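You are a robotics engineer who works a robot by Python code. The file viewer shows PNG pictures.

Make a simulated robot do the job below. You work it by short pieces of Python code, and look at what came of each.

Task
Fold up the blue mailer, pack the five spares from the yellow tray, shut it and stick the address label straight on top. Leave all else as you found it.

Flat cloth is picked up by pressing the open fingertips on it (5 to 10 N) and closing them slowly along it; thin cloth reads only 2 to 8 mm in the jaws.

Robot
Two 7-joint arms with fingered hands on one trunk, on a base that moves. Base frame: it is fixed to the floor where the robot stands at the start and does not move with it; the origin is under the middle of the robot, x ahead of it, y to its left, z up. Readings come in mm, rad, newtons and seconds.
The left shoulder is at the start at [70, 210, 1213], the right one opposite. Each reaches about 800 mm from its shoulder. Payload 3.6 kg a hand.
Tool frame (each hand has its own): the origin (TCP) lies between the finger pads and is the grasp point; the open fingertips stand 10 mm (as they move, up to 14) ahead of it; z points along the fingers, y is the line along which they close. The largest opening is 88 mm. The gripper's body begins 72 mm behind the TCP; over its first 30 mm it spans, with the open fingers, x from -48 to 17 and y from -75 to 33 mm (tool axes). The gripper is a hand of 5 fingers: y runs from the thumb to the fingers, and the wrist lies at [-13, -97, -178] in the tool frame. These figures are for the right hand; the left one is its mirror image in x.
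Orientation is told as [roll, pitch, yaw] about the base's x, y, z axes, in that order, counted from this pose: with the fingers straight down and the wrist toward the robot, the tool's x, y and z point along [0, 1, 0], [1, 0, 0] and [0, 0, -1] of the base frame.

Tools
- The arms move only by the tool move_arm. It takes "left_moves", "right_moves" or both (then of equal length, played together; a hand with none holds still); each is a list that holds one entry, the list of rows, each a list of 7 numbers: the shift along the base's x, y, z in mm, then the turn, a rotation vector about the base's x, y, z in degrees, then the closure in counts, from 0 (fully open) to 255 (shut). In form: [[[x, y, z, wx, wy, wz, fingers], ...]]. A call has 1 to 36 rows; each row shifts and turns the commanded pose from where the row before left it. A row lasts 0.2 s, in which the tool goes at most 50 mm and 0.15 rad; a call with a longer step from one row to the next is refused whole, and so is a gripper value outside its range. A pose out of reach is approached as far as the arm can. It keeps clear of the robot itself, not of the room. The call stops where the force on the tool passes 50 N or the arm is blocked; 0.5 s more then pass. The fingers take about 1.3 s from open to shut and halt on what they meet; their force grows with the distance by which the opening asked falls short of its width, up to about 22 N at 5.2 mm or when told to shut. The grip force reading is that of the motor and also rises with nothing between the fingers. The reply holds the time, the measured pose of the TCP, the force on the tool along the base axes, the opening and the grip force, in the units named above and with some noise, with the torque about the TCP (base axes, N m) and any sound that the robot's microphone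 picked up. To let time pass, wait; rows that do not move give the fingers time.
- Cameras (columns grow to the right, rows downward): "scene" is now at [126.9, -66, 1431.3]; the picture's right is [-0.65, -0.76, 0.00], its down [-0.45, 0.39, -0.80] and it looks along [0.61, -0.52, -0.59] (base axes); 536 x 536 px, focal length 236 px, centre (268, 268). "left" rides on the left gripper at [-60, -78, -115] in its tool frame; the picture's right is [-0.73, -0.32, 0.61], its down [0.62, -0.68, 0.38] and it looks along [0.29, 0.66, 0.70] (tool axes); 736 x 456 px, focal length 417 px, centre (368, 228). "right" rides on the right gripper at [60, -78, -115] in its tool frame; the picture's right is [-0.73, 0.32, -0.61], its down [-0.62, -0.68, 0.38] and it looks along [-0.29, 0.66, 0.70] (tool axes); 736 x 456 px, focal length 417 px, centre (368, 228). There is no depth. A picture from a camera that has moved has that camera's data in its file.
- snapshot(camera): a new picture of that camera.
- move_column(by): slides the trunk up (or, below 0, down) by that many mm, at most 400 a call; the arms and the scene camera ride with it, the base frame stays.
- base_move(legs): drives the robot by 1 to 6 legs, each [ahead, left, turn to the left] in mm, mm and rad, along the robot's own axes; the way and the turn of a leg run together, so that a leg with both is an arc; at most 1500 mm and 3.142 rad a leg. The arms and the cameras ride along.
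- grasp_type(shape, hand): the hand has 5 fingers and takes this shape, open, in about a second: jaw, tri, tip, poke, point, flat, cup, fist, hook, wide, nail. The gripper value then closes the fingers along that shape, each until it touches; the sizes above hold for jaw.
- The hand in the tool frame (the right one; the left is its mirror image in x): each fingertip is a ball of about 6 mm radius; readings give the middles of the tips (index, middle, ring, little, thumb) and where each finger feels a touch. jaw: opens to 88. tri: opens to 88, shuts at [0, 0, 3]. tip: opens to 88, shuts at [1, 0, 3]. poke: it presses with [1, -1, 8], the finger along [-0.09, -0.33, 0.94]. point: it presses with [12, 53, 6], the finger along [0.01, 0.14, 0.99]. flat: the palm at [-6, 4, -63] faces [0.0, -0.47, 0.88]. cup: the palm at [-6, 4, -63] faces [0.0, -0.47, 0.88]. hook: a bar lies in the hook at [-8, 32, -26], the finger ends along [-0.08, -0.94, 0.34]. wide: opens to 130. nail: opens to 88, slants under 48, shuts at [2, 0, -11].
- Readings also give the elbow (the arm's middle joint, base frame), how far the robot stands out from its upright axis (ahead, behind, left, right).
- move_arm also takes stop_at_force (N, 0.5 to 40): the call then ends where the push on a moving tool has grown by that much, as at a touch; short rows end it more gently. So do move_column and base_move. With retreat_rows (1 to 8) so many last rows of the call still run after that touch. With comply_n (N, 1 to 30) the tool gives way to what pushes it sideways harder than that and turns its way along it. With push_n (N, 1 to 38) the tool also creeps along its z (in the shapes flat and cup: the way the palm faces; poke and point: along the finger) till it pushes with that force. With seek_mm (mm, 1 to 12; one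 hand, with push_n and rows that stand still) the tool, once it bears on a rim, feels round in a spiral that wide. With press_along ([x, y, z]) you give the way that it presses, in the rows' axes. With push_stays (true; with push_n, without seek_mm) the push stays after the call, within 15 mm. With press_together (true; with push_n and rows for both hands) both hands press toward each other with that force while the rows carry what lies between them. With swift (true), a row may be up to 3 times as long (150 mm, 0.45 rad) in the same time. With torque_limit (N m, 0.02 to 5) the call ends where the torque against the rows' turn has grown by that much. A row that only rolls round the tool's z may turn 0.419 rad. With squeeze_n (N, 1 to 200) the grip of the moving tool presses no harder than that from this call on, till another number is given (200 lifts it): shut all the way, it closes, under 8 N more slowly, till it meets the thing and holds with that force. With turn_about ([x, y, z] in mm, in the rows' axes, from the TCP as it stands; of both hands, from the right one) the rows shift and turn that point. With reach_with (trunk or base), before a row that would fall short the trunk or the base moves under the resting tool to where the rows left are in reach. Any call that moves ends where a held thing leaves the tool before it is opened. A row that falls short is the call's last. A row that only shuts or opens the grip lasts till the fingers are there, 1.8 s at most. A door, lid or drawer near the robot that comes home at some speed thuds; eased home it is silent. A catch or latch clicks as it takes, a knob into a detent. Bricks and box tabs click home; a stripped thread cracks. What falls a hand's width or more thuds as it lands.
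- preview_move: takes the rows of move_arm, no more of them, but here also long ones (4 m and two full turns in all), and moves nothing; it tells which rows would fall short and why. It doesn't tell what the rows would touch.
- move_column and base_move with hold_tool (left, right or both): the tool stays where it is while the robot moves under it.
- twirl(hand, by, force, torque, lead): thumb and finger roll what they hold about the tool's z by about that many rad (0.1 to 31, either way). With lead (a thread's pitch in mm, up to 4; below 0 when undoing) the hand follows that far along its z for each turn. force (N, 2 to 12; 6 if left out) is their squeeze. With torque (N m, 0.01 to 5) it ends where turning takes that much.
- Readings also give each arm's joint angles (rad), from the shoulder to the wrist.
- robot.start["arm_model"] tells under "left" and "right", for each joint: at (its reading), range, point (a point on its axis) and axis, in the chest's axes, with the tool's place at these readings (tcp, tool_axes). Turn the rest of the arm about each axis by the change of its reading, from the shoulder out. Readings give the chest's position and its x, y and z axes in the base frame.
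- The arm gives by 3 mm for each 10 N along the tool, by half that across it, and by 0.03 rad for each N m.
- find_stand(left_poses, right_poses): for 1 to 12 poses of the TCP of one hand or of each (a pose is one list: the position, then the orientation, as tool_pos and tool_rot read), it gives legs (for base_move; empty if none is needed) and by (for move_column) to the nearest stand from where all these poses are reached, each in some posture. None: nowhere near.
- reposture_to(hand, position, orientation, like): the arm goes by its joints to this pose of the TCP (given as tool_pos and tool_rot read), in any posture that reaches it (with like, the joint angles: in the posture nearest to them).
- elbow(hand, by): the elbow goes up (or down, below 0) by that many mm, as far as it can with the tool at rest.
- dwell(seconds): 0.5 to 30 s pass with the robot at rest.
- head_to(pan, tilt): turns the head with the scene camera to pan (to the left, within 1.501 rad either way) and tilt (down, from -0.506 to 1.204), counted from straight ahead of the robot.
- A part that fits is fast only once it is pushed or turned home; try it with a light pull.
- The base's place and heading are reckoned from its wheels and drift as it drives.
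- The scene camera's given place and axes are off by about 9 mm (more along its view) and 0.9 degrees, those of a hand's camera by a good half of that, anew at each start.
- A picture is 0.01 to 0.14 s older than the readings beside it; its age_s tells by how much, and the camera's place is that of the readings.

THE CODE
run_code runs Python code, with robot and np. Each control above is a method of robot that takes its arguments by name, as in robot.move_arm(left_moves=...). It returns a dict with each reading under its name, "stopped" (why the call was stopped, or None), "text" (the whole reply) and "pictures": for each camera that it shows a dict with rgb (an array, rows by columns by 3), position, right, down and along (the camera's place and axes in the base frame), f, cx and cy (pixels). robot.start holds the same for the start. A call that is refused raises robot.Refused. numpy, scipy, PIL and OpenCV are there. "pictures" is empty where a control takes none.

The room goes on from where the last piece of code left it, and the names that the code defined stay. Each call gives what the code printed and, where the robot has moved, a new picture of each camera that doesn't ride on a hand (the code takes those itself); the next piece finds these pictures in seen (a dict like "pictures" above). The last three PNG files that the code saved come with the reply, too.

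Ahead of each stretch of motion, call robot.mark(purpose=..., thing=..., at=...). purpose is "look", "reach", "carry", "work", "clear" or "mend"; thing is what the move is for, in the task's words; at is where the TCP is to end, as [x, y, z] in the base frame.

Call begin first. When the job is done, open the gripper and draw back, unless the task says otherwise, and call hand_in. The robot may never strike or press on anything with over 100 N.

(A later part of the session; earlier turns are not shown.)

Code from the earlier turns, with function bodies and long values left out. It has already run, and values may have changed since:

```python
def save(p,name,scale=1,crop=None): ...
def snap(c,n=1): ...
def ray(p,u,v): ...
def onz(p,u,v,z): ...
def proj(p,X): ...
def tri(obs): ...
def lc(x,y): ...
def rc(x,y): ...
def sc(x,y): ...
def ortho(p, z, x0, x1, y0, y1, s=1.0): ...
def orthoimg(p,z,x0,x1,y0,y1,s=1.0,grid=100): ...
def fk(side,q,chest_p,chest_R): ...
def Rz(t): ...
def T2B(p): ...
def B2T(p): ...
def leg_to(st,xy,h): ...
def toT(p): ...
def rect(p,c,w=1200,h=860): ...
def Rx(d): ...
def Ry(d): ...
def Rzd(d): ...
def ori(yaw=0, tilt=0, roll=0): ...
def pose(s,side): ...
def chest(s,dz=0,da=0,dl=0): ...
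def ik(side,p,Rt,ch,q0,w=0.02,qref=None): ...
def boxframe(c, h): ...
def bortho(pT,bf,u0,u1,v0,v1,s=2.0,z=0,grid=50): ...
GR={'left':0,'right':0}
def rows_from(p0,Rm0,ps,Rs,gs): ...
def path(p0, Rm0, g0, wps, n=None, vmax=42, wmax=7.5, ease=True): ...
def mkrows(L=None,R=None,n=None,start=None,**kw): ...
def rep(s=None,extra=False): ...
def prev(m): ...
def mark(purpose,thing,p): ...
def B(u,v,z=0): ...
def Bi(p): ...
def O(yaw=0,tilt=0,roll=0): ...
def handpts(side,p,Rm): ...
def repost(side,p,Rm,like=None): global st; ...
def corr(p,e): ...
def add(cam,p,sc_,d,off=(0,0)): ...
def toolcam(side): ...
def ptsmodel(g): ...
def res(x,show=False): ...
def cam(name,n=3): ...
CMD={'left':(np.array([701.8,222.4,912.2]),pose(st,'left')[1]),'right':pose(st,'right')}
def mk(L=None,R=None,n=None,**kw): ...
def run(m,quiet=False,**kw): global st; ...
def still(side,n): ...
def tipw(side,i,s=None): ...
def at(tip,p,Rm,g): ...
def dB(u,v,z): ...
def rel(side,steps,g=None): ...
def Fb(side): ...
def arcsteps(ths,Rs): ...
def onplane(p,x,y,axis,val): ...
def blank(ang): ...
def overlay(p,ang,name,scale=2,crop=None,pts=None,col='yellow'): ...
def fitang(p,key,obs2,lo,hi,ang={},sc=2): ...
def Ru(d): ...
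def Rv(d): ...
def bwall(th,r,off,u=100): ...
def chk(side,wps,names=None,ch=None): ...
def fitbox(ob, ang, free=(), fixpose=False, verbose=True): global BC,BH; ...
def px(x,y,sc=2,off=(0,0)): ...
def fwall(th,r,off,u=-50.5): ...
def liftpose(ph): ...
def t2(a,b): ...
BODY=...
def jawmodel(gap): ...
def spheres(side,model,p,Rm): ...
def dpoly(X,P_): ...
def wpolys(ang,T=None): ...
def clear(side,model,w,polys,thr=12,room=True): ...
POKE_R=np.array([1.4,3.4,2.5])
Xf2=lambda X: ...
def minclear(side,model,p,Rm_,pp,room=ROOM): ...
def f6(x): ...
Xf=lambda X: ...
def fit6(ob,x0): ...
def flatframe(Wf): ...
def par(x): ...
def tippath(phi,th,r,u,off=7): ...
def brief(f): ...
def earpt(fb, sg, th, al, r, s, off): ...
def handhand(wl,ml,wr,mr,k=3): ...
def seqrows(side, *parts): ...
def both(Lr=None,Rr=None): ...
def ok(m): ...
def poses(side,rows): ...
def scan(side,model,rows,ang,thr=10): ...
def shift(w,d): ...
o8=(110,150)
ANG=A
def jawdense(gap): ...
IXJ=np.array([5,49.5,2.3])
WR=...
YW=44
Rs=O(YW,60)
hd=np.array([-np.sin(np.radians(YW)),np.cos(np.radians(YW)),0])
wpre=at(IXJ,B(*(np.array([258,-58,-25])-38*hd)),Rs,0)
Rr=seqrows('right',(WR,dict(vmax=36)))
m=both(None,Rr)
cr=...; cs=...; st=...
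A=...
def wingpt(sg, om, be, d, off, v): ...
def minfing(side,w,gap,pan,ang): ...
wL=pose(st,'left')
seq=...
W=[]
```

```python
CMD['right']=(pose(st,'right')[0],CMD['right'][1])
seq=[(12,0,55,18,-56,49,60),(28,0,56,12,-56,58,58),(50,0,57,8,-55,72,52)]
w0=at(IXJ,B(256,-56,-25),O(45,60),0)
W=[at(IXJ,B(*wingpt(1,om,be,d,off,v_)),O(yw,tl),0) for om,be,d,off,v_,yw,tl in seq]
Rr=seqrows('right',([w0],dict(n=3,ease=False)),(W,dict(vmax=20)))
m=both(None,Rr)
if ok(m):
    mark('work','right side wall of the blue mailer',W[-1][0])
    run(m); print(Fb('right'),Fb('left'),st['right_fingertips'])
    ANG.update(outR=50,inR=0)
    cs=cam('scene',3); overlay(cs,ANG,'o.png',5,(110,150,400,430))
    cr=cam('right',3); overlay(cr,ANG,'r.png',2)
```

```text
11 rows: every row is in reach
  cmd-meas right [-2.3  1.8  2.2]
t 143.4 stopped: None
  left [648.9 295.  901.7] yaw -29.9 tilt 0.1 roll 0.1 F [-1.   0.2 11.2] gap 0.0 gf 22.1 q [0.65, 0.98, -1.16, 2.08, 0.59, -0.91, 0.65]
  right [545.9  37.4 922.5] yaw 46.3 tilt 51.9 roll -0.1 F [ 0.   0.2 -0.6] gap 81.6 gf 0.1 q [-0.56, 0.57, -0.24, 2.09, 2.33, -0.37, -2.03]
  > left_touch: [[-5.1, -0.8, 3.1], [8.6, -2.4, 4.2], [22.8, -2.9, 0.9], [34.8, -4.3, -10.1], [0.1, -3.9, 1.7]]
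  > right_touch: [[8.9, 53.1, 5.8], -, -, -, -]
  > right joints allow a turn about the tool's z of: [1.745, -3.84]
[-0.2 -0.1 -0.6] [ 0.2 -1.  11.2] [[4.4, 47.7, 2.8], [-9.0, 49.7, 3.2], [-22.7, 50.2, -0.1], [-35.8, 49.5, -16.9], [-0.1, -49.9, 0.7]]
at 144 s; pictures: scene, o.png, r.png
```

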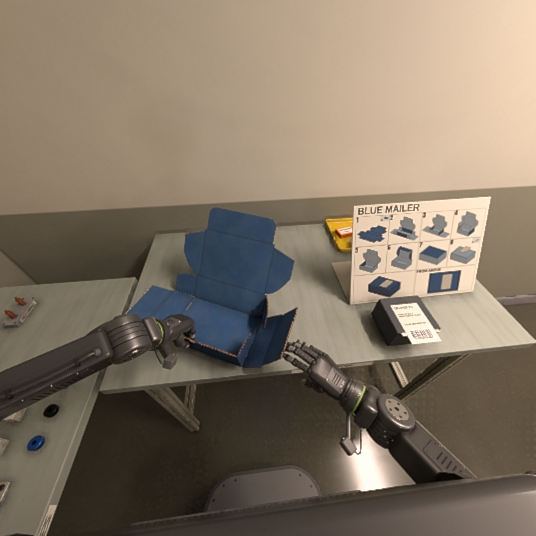

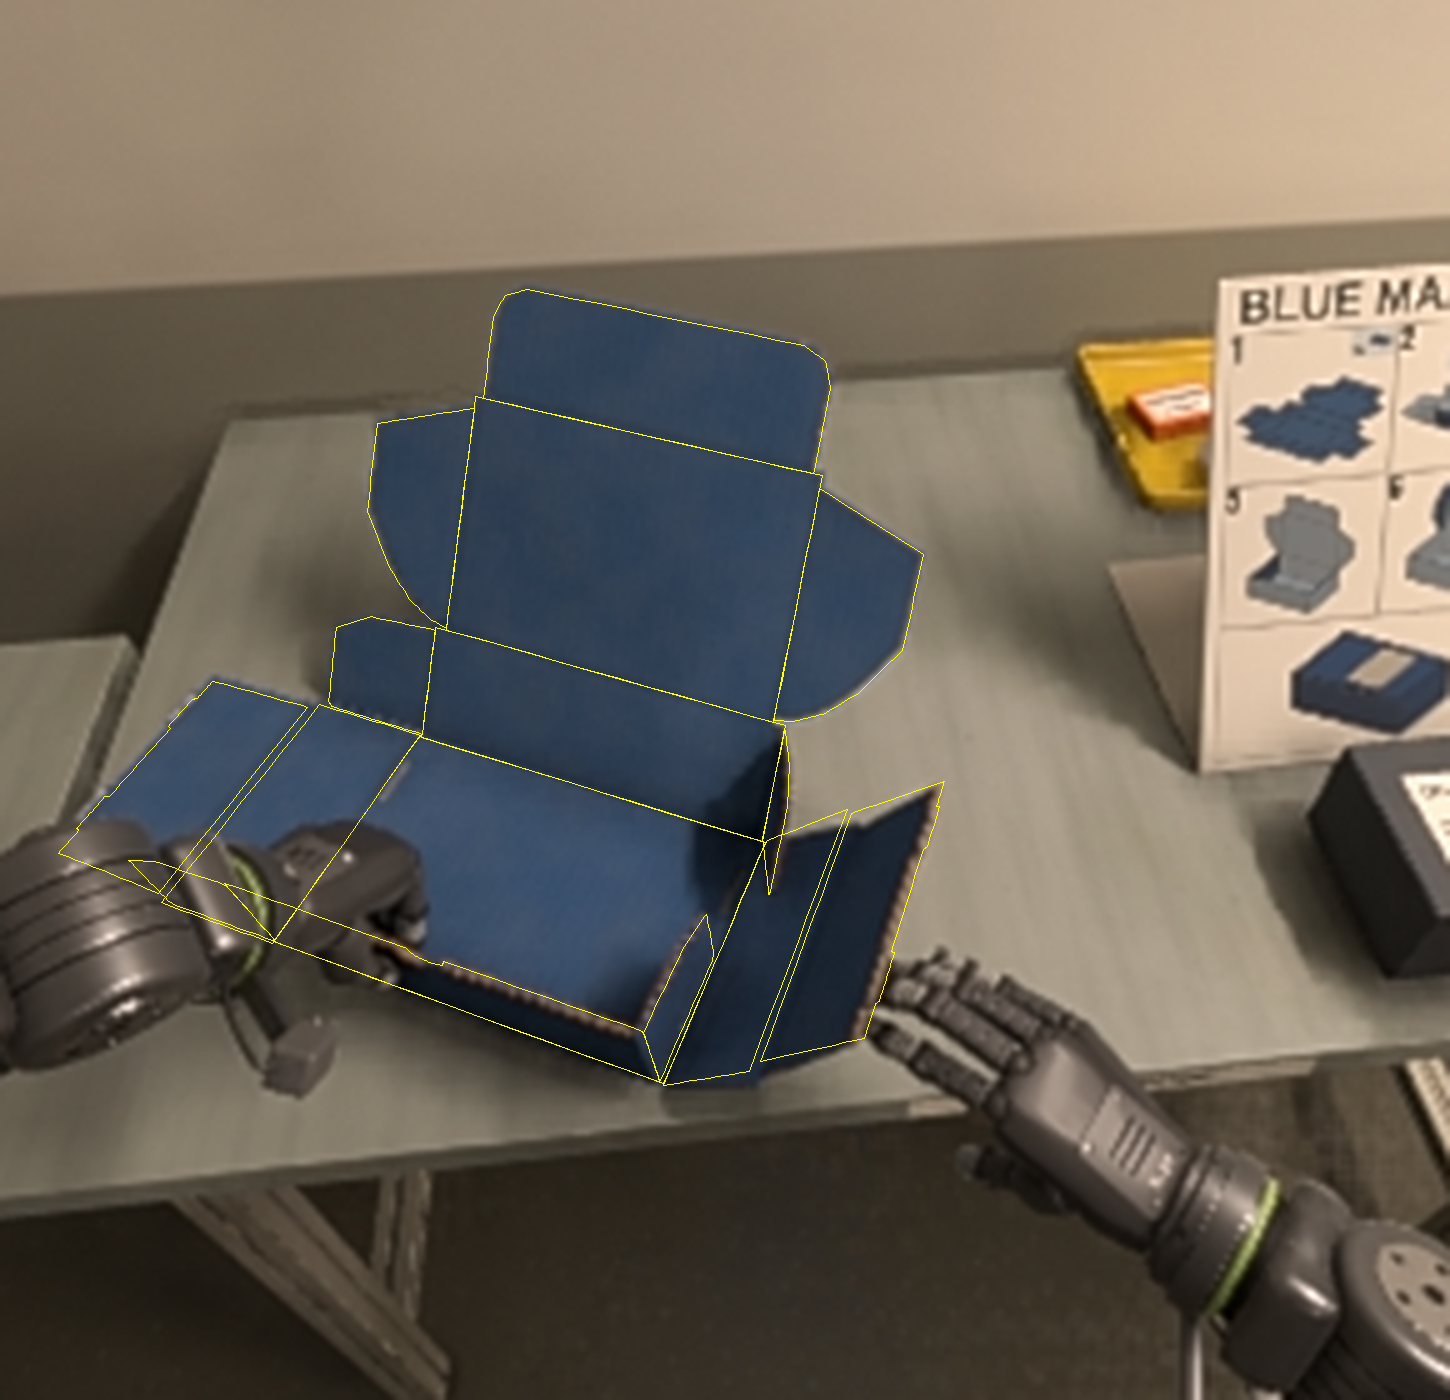

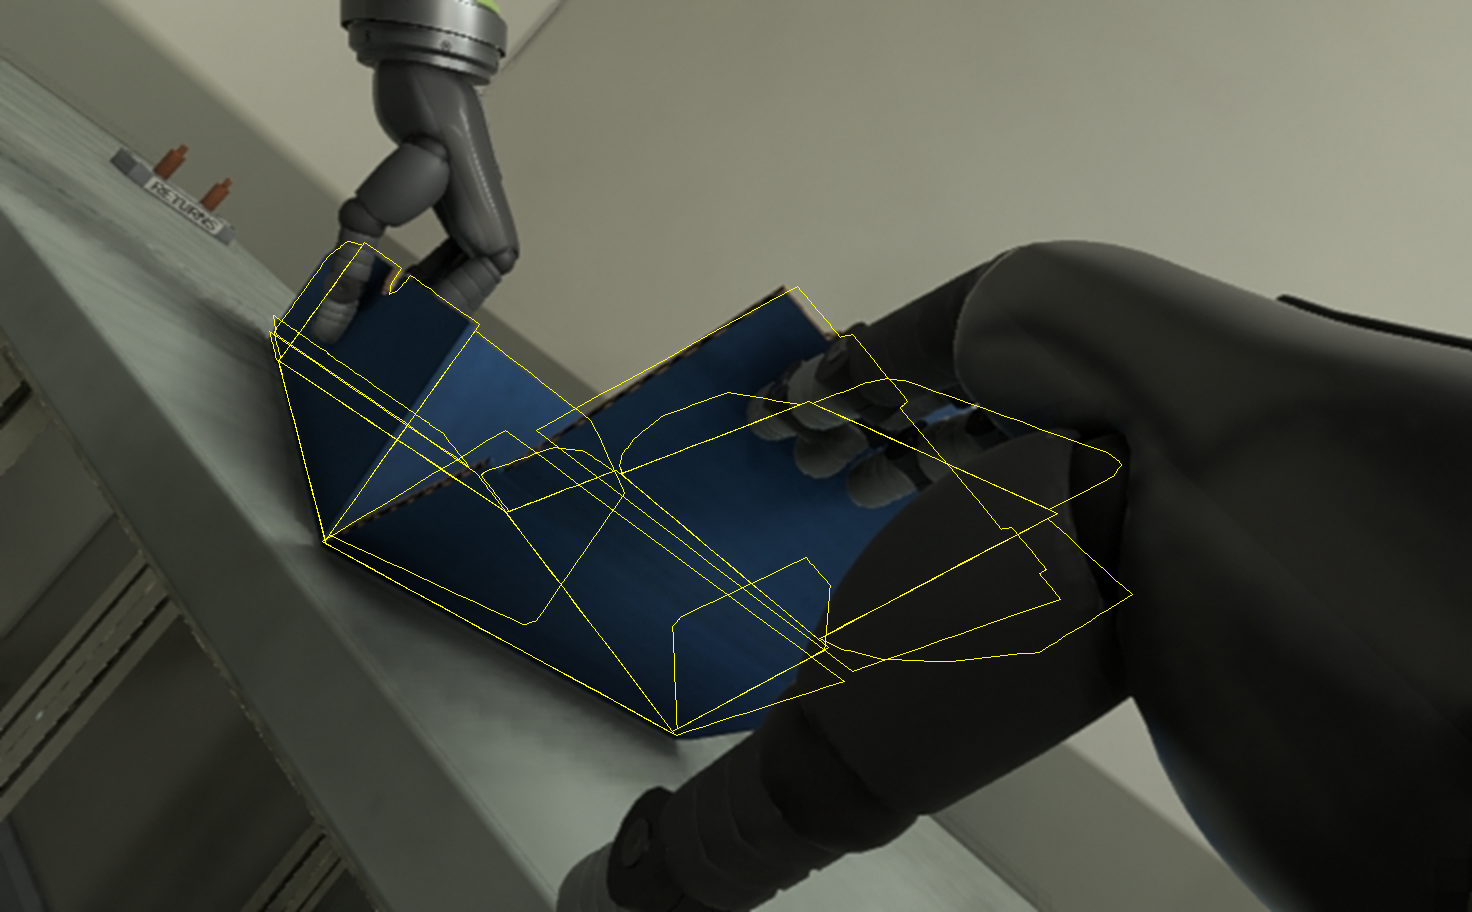

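```python
A=fitbox([(cr,('outR',3),px(490,462)),(cr,('inR',11),px(786,289)),(cs,('inR',2),px(936,785,5,o8)),(cs,('outR',2),px(862,822,5,o8))],dict(ANG,outR=42,inR=18),free=('outR','inR'),fixpose=True)
seq=[(60,25,58,7,-53,80,43),(78,30,58,7,-51,86,34),(89,38,58,7,-50,90,26),(90.5,56,58,7,-49,90,19)]
W=[at(IXJ,B(*wingpt(1,om,be,d,off,v_)),O(yw,tl),0) for om,be,d,off,v_,yw,tl in seq]
Rr=seqrows('right',(W,dict(vmax=17,wmax=6)))
m=both(None,Rr)
if ok(m):
    mark('work','right side wall of the blue mailer',W[-1][0])
    run(m); print(Fb('right'),Fb('left'),st['right_fingertips'])
    ANG.update(outR=90.5,inR=56,earBR=90,earFR=90)
    cs=cam('scene',3); overlay(cs,ANG,'o.png',5,(110,150,400,430))
    cr=cam('right',3); overlay(cr,ANG,'r.png',2)
```

```text
BC [704.4 235.8 860. ] BH -25.6 {'front': 85.2, 'back': 56.1, 'earBR': 69.9, 'earFR': 88.4, 'outR': 41.3, 'inR': 18.4} res [ 1.2  2.8  1.7 -0.5  1.9 -1.6 -0.4 -0. ]
9 rows: every row is in reach
  cmd-meas right [-2.7  2.   2.9]
t 146.3 stopped: None
  left [650.5 294.2 902.2] yaw -29.9 tilt 0.1 roll 0.1 F [-0.1  2.  11.2] gap 0.0 gf 22.0 q [0.65, 0.99, -1.16, 2.08, 0.59, -0.92, 0.65]
  right [616.3 145.8 963.3] yaw 64.4 tilt 19.2 roll -0.2 F [-1.  -1.2  1.1] gap 81.1 gf 0.1 q [1.68, 0.58, -2.33, 2.12, 2.84, 0.4, -1.32]
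  > left_touch: [[-5.1, -0.9, 3.2], [10.1, -2.2, 3.0], [23.3, -3.2, 1.7], [35.5, -5.5, -10.6], [-0.3, -3.8, 2.3]]
  > right_touch: [-, [-7.8, 52.2, 9.3], -, -, -]
  > right joints allow a turn about the tool's z of: [0.349, -4.712]
[ 1.5 -0.4  1.1] [-1.8 -1.  11.2] [[5.4, 50.4, 1.2], [-9.0, 49.7, 3.2], [-22.7, 50.2, -0.1], [-35.8, 49.5, -16.9], [-0.1, -49.9, 0.7]]
at 149 s; pictures: scene, o.png, r.png
```

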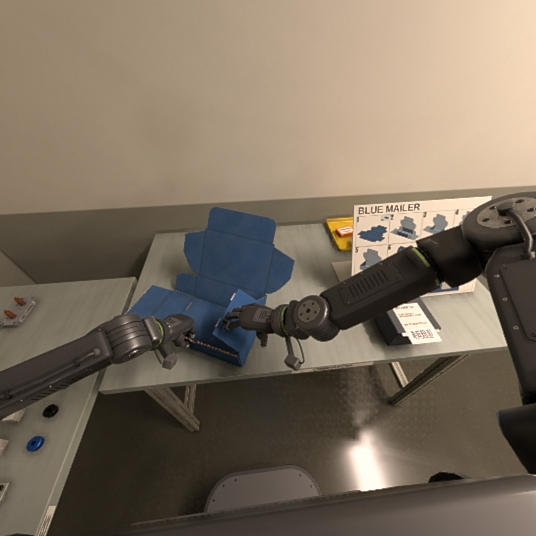

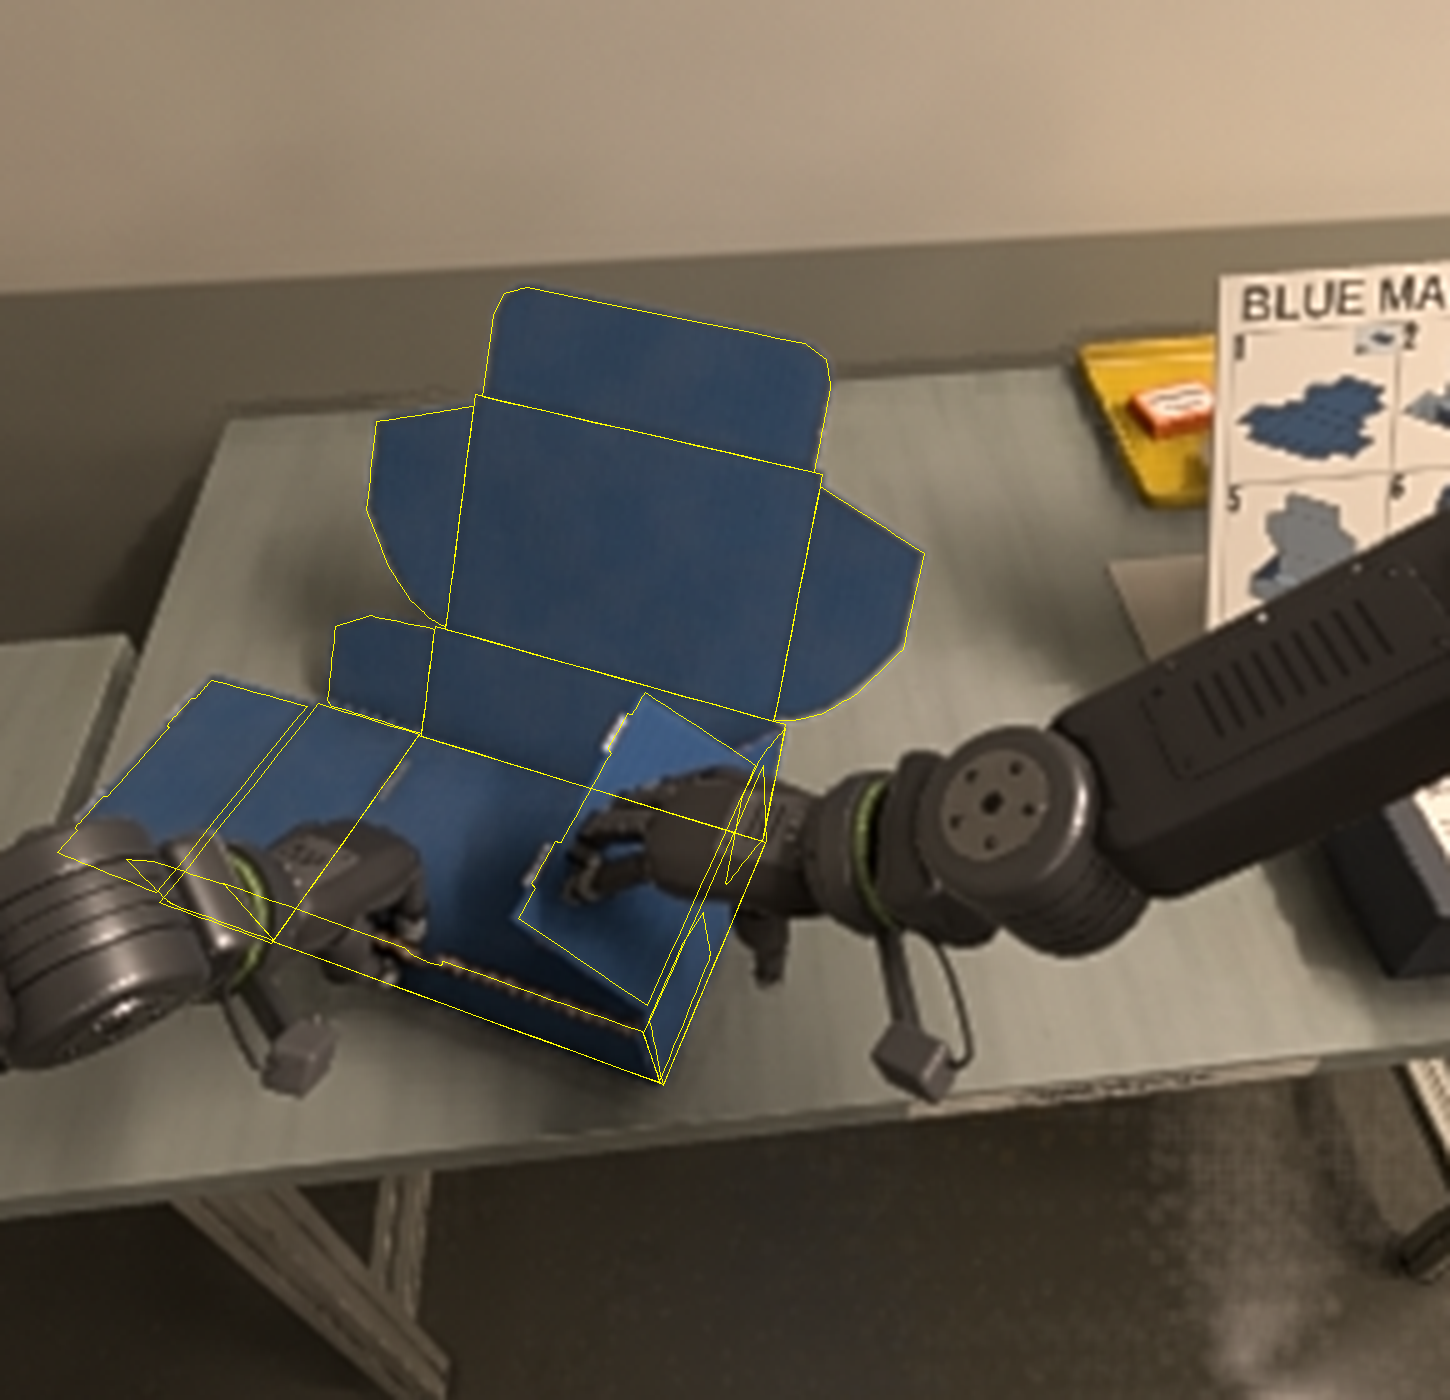

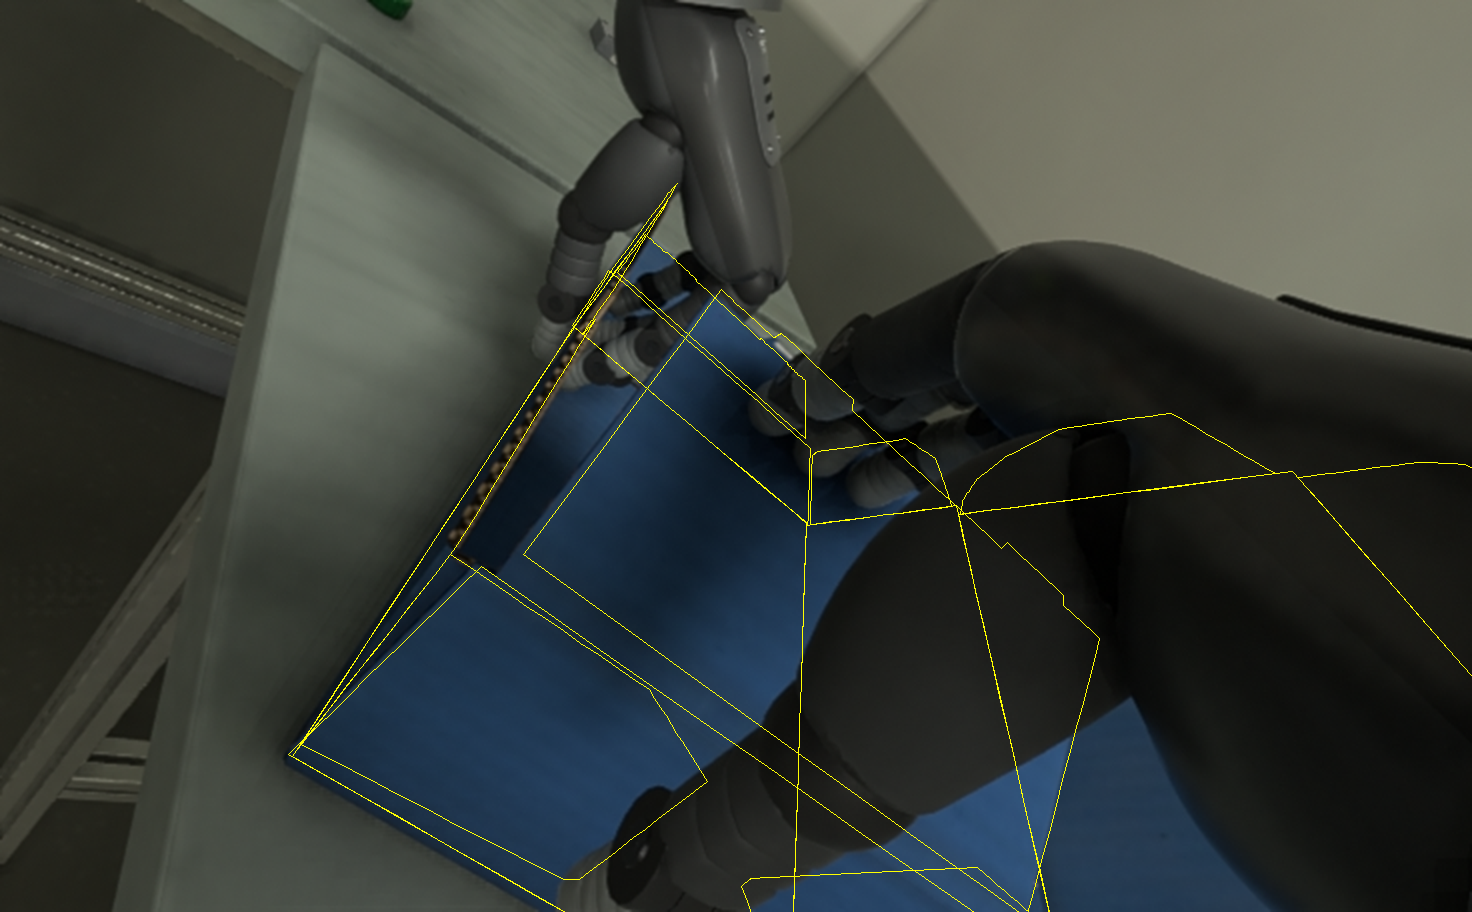

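```python
print(B2T(st['right_elbow']),B2T(st['left_elbow']))
IXL=lambda gap:np.array([-5,gap/2+6,2.5])
def lidtop(thw,dl,u,dv,dz):
    a1=np.radians(thw); a2=np.radians(thw+dl)
    return B(u,76+75*np.cos(a1)+216*np.cos(a2)+dv,1+75*np.sin(a1)+216*np.sin(a2)+dz)
G=110; tipL=np.array([9,31,3.])
pl,Rl=pose(st,'left'); print(Bi(pl)); 
WL0=[(pl+[0,0,0],Rl,150)]
WL1=[(pl+[0,0,48],Rl,130),
     at(tipL,B(-38,40,200),O(-2,8),G),
     at(tipL,lidtop(56,0,-35,-25,42),O(0,14),G),
     at(tipL,lidtop(56,0,-35,18,14),O(0,14),G),
     at(tipL,lidtop(56,0,-35,16,-16),O(0,12),G)]
WL2=[at(tipL,lidtop(th_,dl,-35,6,-18),O(0,tl),G) for th_,dl,tl in [(62,1,12),(70,3,12),(78,5,12),(86,7,12)]]
wR=pose(st,'right')
for w,an in zip(WL1+WL2,[(56,0)]*5+[(62,1),(70,3),(78,5),(86,7)]):
    print(np.round(Bi(w[0])),clear('left',jawdense(50),w,wpolys(dict(ANG,back=an[0],lid=an[1])),12)[:4],handhand(w,jawmodel(50),wR,jawmodel(88),1))
chk('left',WL1+WL2)
CMD['left']=(pl+[0,0,-4.5],Rl)
Lr=seqrows('left',([(pl+[0,0,-3],Rl,150)],dict(n=1)),1,(WL1,dict(vmax=42)),(WL2,dict(vmax=24)))
m=both(Lr); ok(m)
# look ahead: the right hand's finish
def pinchpose(om,be,d,uth,tl,v=-44):
    f=wingpt(1,om,be,d,7,v); t=np.radians(tl); L_=(uth-f[0])/np.cos(t); gap=np.clip(L_-12,0,88)
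    return at((5,gap/2+6,2.5),B(*f),O(90,tl),255*(1-gap/88)),gap
WF=[pinchpose(90,be,58,127,tl,-49)[0] for be,tl in [(90,12),(120,4),(150,0),(175,0)]]
chk('right',WF); ok(both(None,seqrows('right',(WF,dict(vmax=14)))))
```

```text
[ 543.9 -227.9 1281.2] [ 402.6  588.1 1124.8]
[-29.5 -73.8  42.2]
[-29. -74.  90.] [] [(79, 'pip1', 'tip2')]
[-30.   9. 199.] [] [(105, 'th', 'pip3')]
[-26. 183. 280.] [] [(197, 'cam', 'mcp4')]
[-26. 226. 252.] [] [(195, 'cam', 'mcp4')]
[-26. 224. 223.] [(6, 'tip4', 'tuck'), (10, 'td3', 'tuck'), (10, 'td4', 'tuck'), (11, 'dip1', 'tuck')] [(176, 'cam', 'pip4')]
[-26. 184. 238.] [(-3, 'tip4', 'tuck'), (0, 'dip1', 'tuck'), (0, 'dip3', 'tuck'), (1, 'dip2', 'tuck')] [(167, 'cam', 'pip4')]
[-26. 140. 257.] [(-3, 'tip4', 'tuck'), (0, 'dip1', 'tuck'), (0, 'dip3', 'tuck'), (1, 'dip2', 'tuck')] [(165, 'th', 'pip4')]
[-26.  93. 267.] [(-3, 'tip4', 'tuck'), (0, 'dip1', 'tuck'), (0, 'dip3', 'tuck'), (0, 'td3', 'tuck')] [(145, 'th', 'pip4')]
[-26.  45. 270.] [(-4, 'tip4', 'tuck'), (-1, 'td3', 'tuck'), (-1, 'tip1', 'tuck'), (-1, 'tip2', 'tuck')] [(133, 'th', 'pip4')]
l 0 tcp [650.5 294.2 950.2] [0.81, 1.03, -1.21, 2.17, 0.7, -0.99, 0.68] err 0.0 m 0.35 j4 elb [ 413.   597.1 1155. ] wr [ 572.4  353.1 1127.9]
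l 1 tcp [ 725.1  259.2 1058.7] [1.19, 0.92, -1.29, 2.08, 0.85, -1.04, 0.76] err 0.0 m 0.37 j6 elb [ 471.   575.  1202.7] wr [ 623.9  326.1 1221.2]
l 2 tcp [ 880.6  180.3 1139.7] [1.46, 0.46, -1.34, 1.38, 1.0, -0.94, 0.57] err 0.0 m 0.48 j6 elb [ 560.8  458.7 1246.9] wr [ 762.4  250.7 1288.7]
l 3 tcp [ 919.4  161.7 1111.7] [1.43, 0.31, -1.34, 1.1, 1.02, -0.84, 0.44] err 0.0 m 0.57 j6 elb [ 573.1  413.9 1236.3] wr [ 801.2  232.1 1260.8]
l 4 tcp [ 917.5  162.7 1082.7] [1.38, 0.29, -1.34, 1.07, 1.01, -0.83, 0.42] err 0.0 m 0.58 j6 elb [ 572.3  409.  1223.1] wr [ 804.   230.7 1236.5]
l 5 tcp [ 881.9  179.7 1098.2] [1.4, 0.44, -1.36, 1.34, 0.97, -0.9, 0.56] err 0.0 m 0.51 j6 elb [ 560.9  453.  1229.8] wr [ 768.4  247.8 1251.9]
l 6 tcp [ 841.8  198.9 1116.5] [1.45, 0.59, -1.41, 1.59, 0.97, -0.95, 0.68] err 0.0 m 0.46 j6 elb [ 544.7  493.6 1245.8] wr [ 728.3  267.  1270.3]
l 7 tcp [ 799.5  219.1 1127.2] [1.51, 0.72, -1.47, 1.8, 0.97, -0.98, 0.79] err 0.0 m 0.44 j6 elb [ 523.2  529.6 1260.3] wr [ 686.   287.2 1281. ]
l 8 tcp [ 756.2  239.8 1130. ] [1.54, 0.86, -1.5, 2.01, 0.96, -1.0, 0.87] err 0.0 m 0.41 j6 elb [ 497.   561.3 1268.1] wr [ 642.7  307.9 1283.8]
22 rows: every row is in reach
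r 0 tcp [624.8 171.4 943.2] [1.86, 0.2, -2.57, 2.0, 2.69, 0.45, -0.8] err 0.8 m 0.00 j3 elb [ 571.5 -119.1 1337.7] wr [ 579.4   47.4 1097.1]
r 1 tcp [624.3 170.2 917.2] [1.86, 0.1, -2.57, 1.92, 2.86, 0.36, -0.87] err 23.9 m 0.00 j3 elb [ 574.8  -85.8 1337.7] wr [ 587.8   74.4 1093.1]
r 2 tcp [620.4 162.2 894.3] [1.84, 0.03, -2.57, 1.88, 2.86, 0.34, -0.85] err 62.3 m 0.00 j3 elb [ 576.1  -66.9 1332.7] wr [ 586.6   90.4 1086.3]
r 3 tcp [615.5 151.9 882.6] [1.8, 0.07, -2.57, 1.89, 2.86, 0.36, -0.91] err 62.9 m 0.00 j3 elb [ 578.2  -79.4 1320.1] wr [ 583.1   80.  1074.8]
9 rows: right hand would fall short: row 6 (row 6: joint 3, 5 at its end (1 is at the shoulder); short by 13.0 mm and 0.07 rad; another posture of the arm reaches the last pose; with reach_with the robot looks for a place from which the rows are in reach)
right fingertips at the last pose, as now bent (base frame): [[661.0, -68.0, 879.0], [670.0, -79.0, 878.0], [680.0, -89.0, 881.0], [687.0, -100.0, 898.0], [589.0, -138.0, 880.0]]
at 152 s; pictures: scene
```

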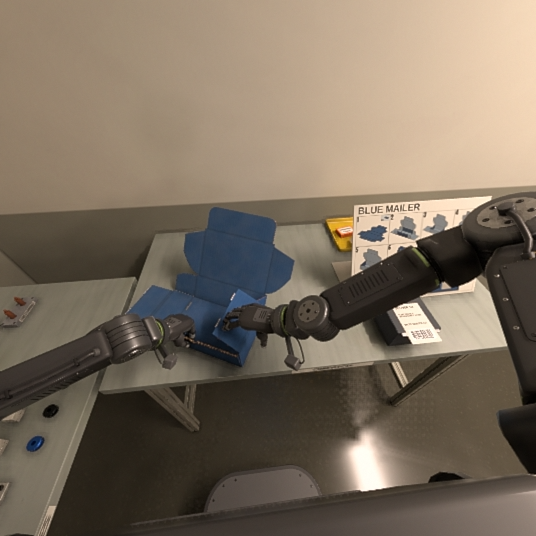

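```python
def pinchpose(om,be,d,uth,tl,v=-44,rho=0,yaw=90):
    f=wingpt(1,om,be,d,7,v); t=np.radians(tl); L_=(uth-f[0])/np.cos(t); gap=np.clip(L_-12,0,88)
    return at((5,gap/2+6,2.5),B(*f),par([rho,yaw,tl]),255*(1-gap/88)),gap
q0=np.array(st['right_joint angles'])
def track(side,wps,q=None,ch=None,sub=5):
    q=np.array(st[side+'_joint angles']) if q is None else q; p_,R_=pose(st,side); out=[]
    ps,Rs,_=path(p_,R_,0,wps,n=sub*len(wps),ease=False)
    for i,(a_,b_) in enumerate(zip(ps,Rs)):
        q,e,mg,pts=ik(side,a_,b_,ch or chest(st),q); out.append((e,mg.min(),q,pts[3]))
    return out
for rho in (-35,-25,-15,15,25,35):
    WF=[pinchpose(90,be,58,127,tl,-49,rho*k)[0] for be,tl,k in [(80,16,.6),(120,6,1),(150,2,1),(175,0,1)]]
    o=track('right',WF,sub=3)
    print(rho,'maxerr %.1f minm %.2f'%(max(x[0] for x in o),min(x[1] for x in o)),np.round(o[3][2],2).tolist(),np.round(o[-1][2],2).tolist(),o[-1][3])
    ok(both(None,seqrows('right',(WF,dict(vmax=14)))))
```

```text
-35 maxerr 0.0 minm 0.10 [1.7, 0.46, -2.38, 1.94, 2.25, 0.2, -0.42] [0.79, 0.49, -1.25, 1.46, 1.71, -0.95, -0.34] [ 481.6 -193.8 1081.4]
10 rows: every row is in reach
-25 maxerr 0.0 minm 0.09 [1.74, 0.42, -2.43, 1.95, 2.36, 0.26, -0.53] [0.83, 0.54, -1.32, 1.6, 1.5, -0.85, -0.19] [ 484.1 -205.8 1092.3]
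9 rows: every row is in reach
-15 maxerr 0.0 minm 0.08 [1.77, 0.37, -2.47, 1.96, 2.44, 0.31, -0.61] [1.16, 0.56, -1.77, 1.73, 1.35, -0.56, 0.1] [ 522.9 -212.  1158.1]
9 rows: every row is in reach
15 maxerr 177.4 minm 0.00 [1.82, 0.27, -2.51, 2.08, 2.81, 0.62, -1.12] [1.9, -0.15, -2.57, 2.04, 2.86, 0.73, -0.97] [ 566.8  -11.4 1346.9]
9 rows: right hand would fall short: row 4, 5, 6, 8 (row 4: joint 3, 5 at its end (1 is at the shoulder); short by 6.0 mm and 0.052 rad; another posture of the arm reaches the last pose; with reach_with the robot looks for a place from which the rows are in reach)
right fingertips at the last pose, as now bent (base frame): [[661.0, -68.0, 879.0], [670.0, -79.0, 881.0], [679.0, -88.0, 888.0], [683.0, -95.0, 908.0], [589.0, -137.0, 881.0]]
25 maxerr 170.1 minm 0.00 [1.8, 0.29, -2.49, 2.11, 2.85, 0.67, -1.23] [1.77, -0.07, -2.57, 2.08, 2.86, 0.97, -1.36] [ 577.6  -36.6 1310.3]
9 rows: right hand would fall short: row 4, 5, 6, 8 (row 4: joint 3, 5 at its end (1 is at the shoulder); short by 12.0 mm and 0.105 rad; another posture of the arm reaches the last pose; with reach_with the robot looks for a place from which the rows are in reach)
right fingertips at the last pose, as now bent (base frame): [[661.0, -68.0, 879.0], [670.0, -78.0, 884.0], [677.0, -87.0, 893.0], [679.0, -91.0, 914.0], [588.0, -137.0, 882.0]]
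35 maxerr 117.6 minm 0.00 [1.8, 0.28, -2.49, 2.13, 2.86, 0.73, -1.27] [0.47, 0.44, -1.28, 2.04, 2.86, 1.19, -3.0] [ 411.4 -177.2 1018.7]
10 rows: right hand would fall short: row 4, 5, 6, 7, 8, 10 (row 4: joint 3, 5 at its end (1 is at the shoulder); short by 6.0 mm and 0.105 rad; another posture of the arm reaches the last pose; with reach_with the robot looks for a place from which the rows are in reach)
right fingertips at the last pose, as now bent (base frame): [[661.0, -68.0, 879.0], [669.0, -78.0, 885.0], [675.0, -84.0, 897.0], [675.0, -86.0, 918.0], [588.0, -136.0, 883.0]]
at 158 s; pictures: scene
```

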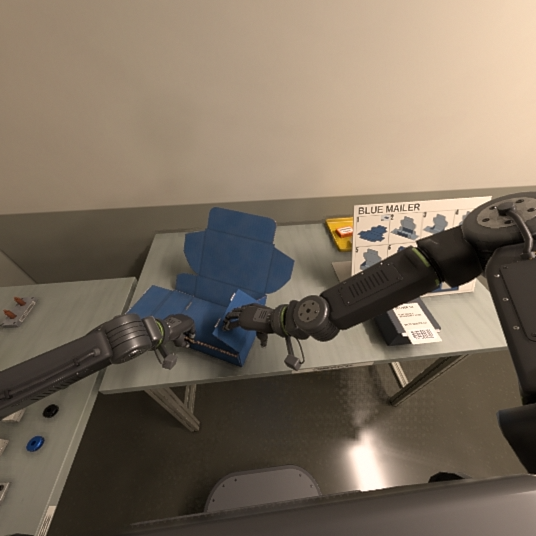

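```python
WL2=[at(tipL,lidtop(th_,dl,-35,8,-18),O(0,tl),G) for th_,dl,tl in [(62,1,12),(70,3,12),(78,5,11),(85,7,10)]]
Lr=seqrows('left',([(pl+[0,0,-3],Rl,150)],dict(n=1)),1,(WL1,dict(vmax=42)))
m=both(Lr)
if ok(m):
    mark('reach','lid of the blue mailer',WL1[-1][0])
    run(m); print(Fb('right'),Fb('left'))
    cs=cam('scene',3); overlay(cs,ANG,'o.png',5,(110,150,400,430))
    cr=cam('right',3); overlay(cr,ANG,'r.png',2)
    cl=cam('left',3); overlay(cl,ANG,'l.png',2)
```

```text
14 rows: every row is in reach
  cmd-meas left [-1.3 -1.3 -1.1]
t 164.7 stopped: None
  left [ 918.8  164.  1083.8] yaw -25.7 tilt 12.3 roll 0.1 F [ 0.4 -0.2  0.2] gap 49.9 gf 0.0 q [1.25, 0.27, -1.07, 1.12, 0.85, -0.95, 0.33]
  right [616.4 146.6 964.8] yaw 64.4 tilt 19.3 roll -0.1 F [-1.  -0.4  1.1] gap 80.9 gf 0.0 q [1.68, 0.58, -2.33, 2.13, 2.85, 0.41, -1.32]
  > left_touch: [-, -, -, [36.1, 29.6, -14.2], -]
  > right_touch: [-, [-11.0, 52.1, 9.9], -, -, -]
  > left joints allow a turn about the tool's z of: [0.698, -1.396]
[ 0.8 -0.7  1.1] [0.  0.5 0.2]
at 169 s; pictures: scene, o.png, r.png, l.png
```

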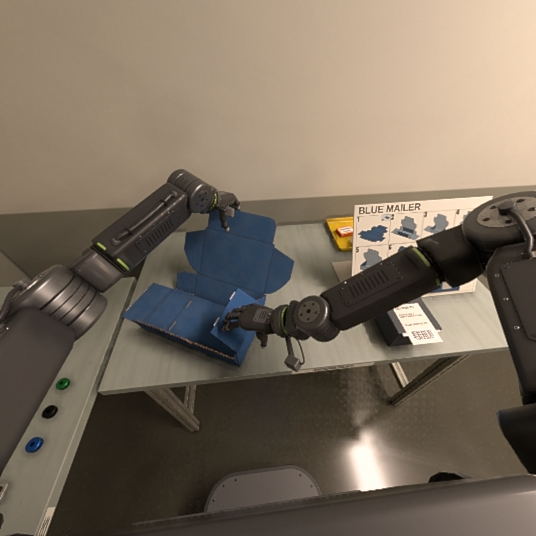

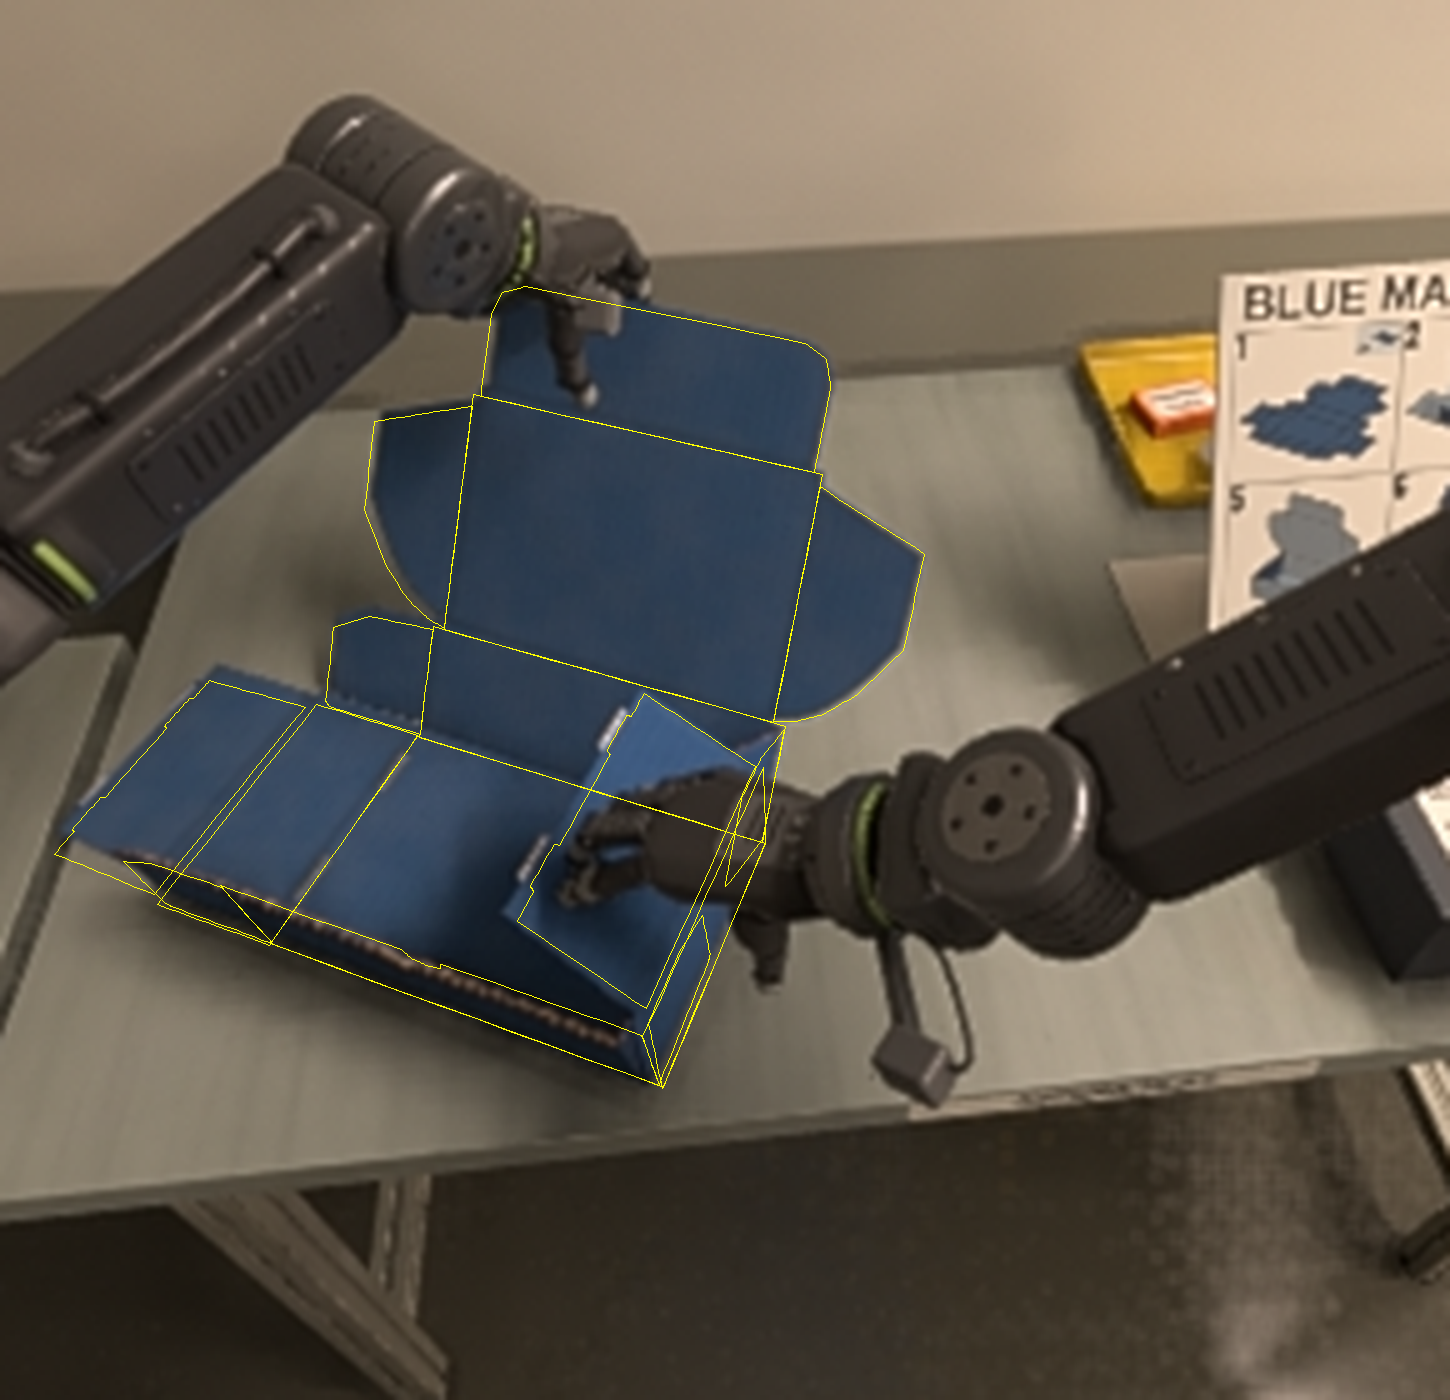

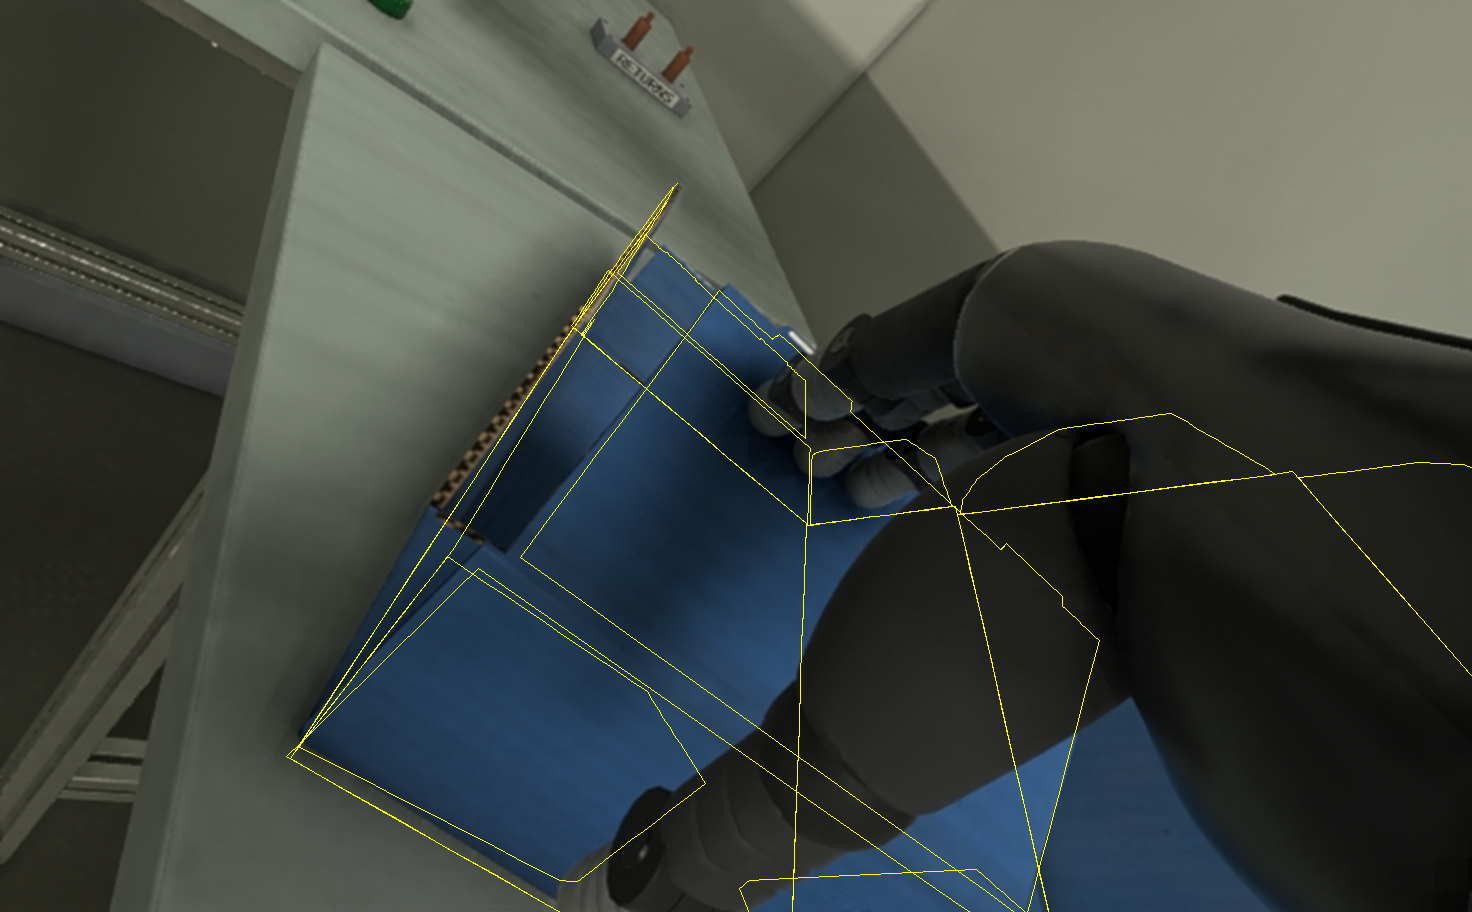

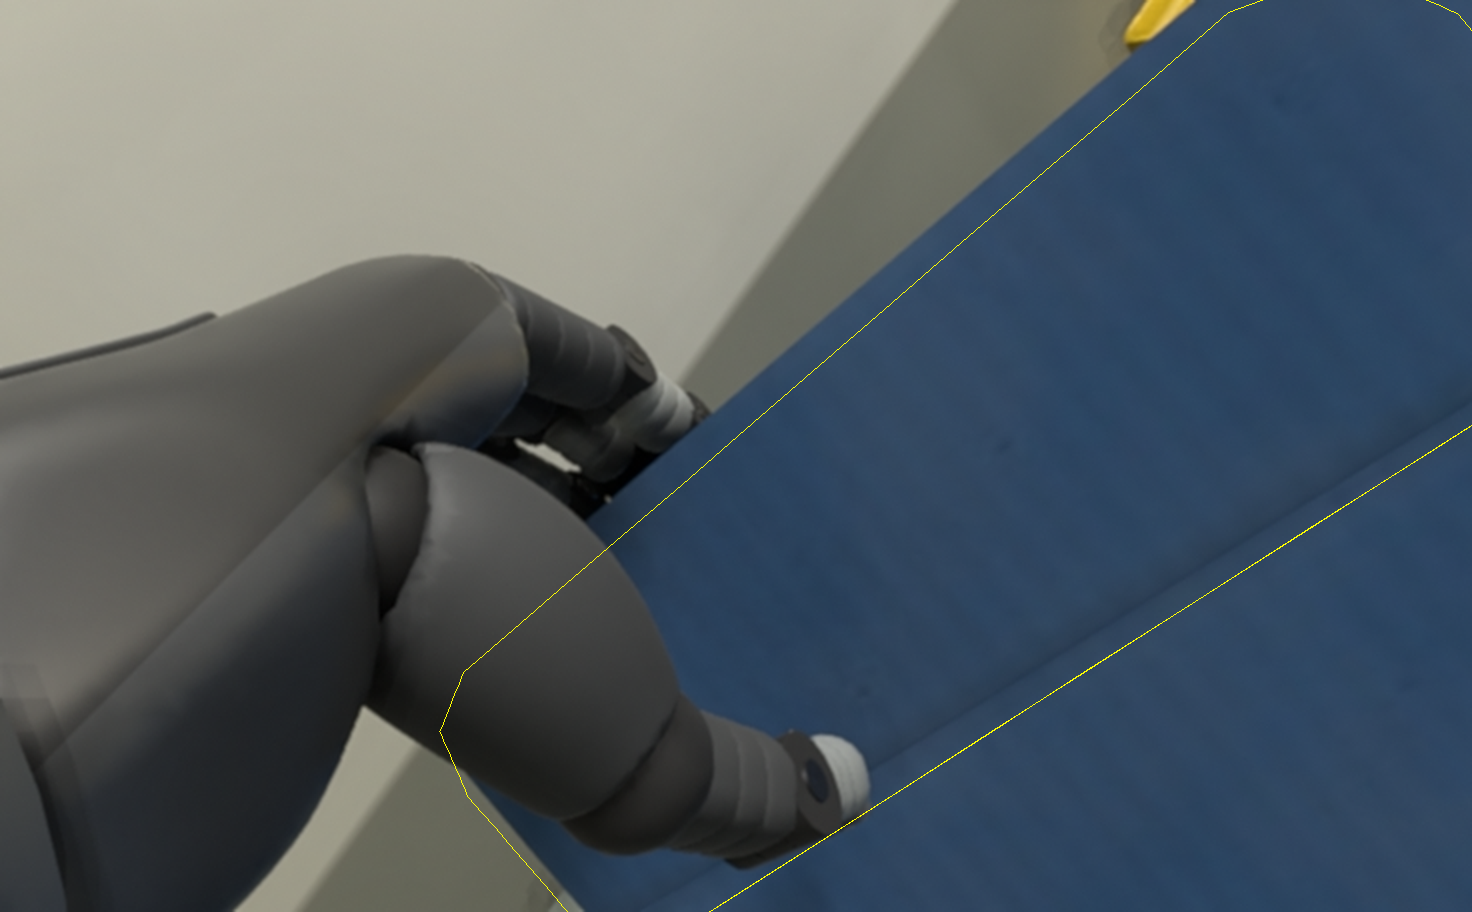

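```python
ob=[(cs,('inL',2),px(218,664,5,o8)),(cs,('inL',11),px(58,832,5,o8)),(cs,(-114.1,-40.7,2),px(310,882,5,o8)),(cs,(-114.1,40.7,2),px(388,772,5,o8)),
    (cs,('inR',2),px(641,691,5,o8)),(cs,('inR',11),px(502,911,5,o8)),(cs,('dustR',5),px(923,553,5,o8)),
    (cr,('outR',0),px(298,738)),(cr,('outR',3),px(484,547)),(cr,('inR',11),px(727,285)),(cr,('front',2),px(434,506)),(cr,('inR',0),px(506,552))]
A=fitbox(ob,dict(ANG,front=80),free=('back','front','outR','inR')); ANG=A
WL2=[at(tipL,lidtop(th_,dl,-35,9,-17),O(0,tl),G) for th_,dl,tl in [(62,1,12),(70,3,12),(78,5,11),(85,7,10)]]
m=both(seqrows('left',(WL2,dict(vmax=22))))
if ok(m):
    mark('work','lid of the blue mailer (back wall upright)',WL2[-1][0])
    run(m); print(Fb('right'),Fb('left'))
    ANG.update(back=85,lid=7)
    cs=cam('scene',3); overlay(cs,ANG,'o.png',5,(110,150,400,430))
    cr=cam('right',3); overlay(cr,ANG,'r.png',2)
    cl=cam('left',3); overlay(cl,ANG,'l.png',2)
```

```text
BC [708.5 238.8 860. ] BH -27.1 {'front': 80.5, 'back': 55.7, 'earBR': 90, 'earFR': 90, 'outR': 89.2, 'inR': 56.7} res [-0.8  2.   0.1  2.1  1.1 -0.4  2.1  0.2  1.3  0.2  2.9  2.2  0.8  1.6  0.7 -4.2 -0.   0.6 -0.4 -0.1 -0.2  0.4  9.6 -6.9]
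9 rows: every row is in reach
  cmd-meas left [ 1.3 -1.7 -1. ]
t 173.9 stopped: None
  left [ 766.2  239.5 1133.2] yaw -26.9 tilt 10.0 roll 0.3 F [-0.1  0.3 -0.6] gap 50.1 gf 0.0 q [1.21, 0.77, -1.05, 1.96, 0.94, -1.23, 0.63]
  right [618.  146.2 964.6] yaw 64.4 tilt 19.2 roll -0.1 F [ 0.6 -0.6  2. ] gap 81.1 gf 0.0 q [1.68, 0.58, -2.33, 2.12, 2.84, 0.41, -1.32]
  > right_touch: [-, [-10.1, 52.8, 8.3], -, -, -]
  > left joints allow a turn about the tool's z of: [1.745, -2.094]
[0.3 0.8 2. ] [-0.2 -0.2 -0.6]
at 178 s; pictures: scene, o.png, r.png, l.png
```

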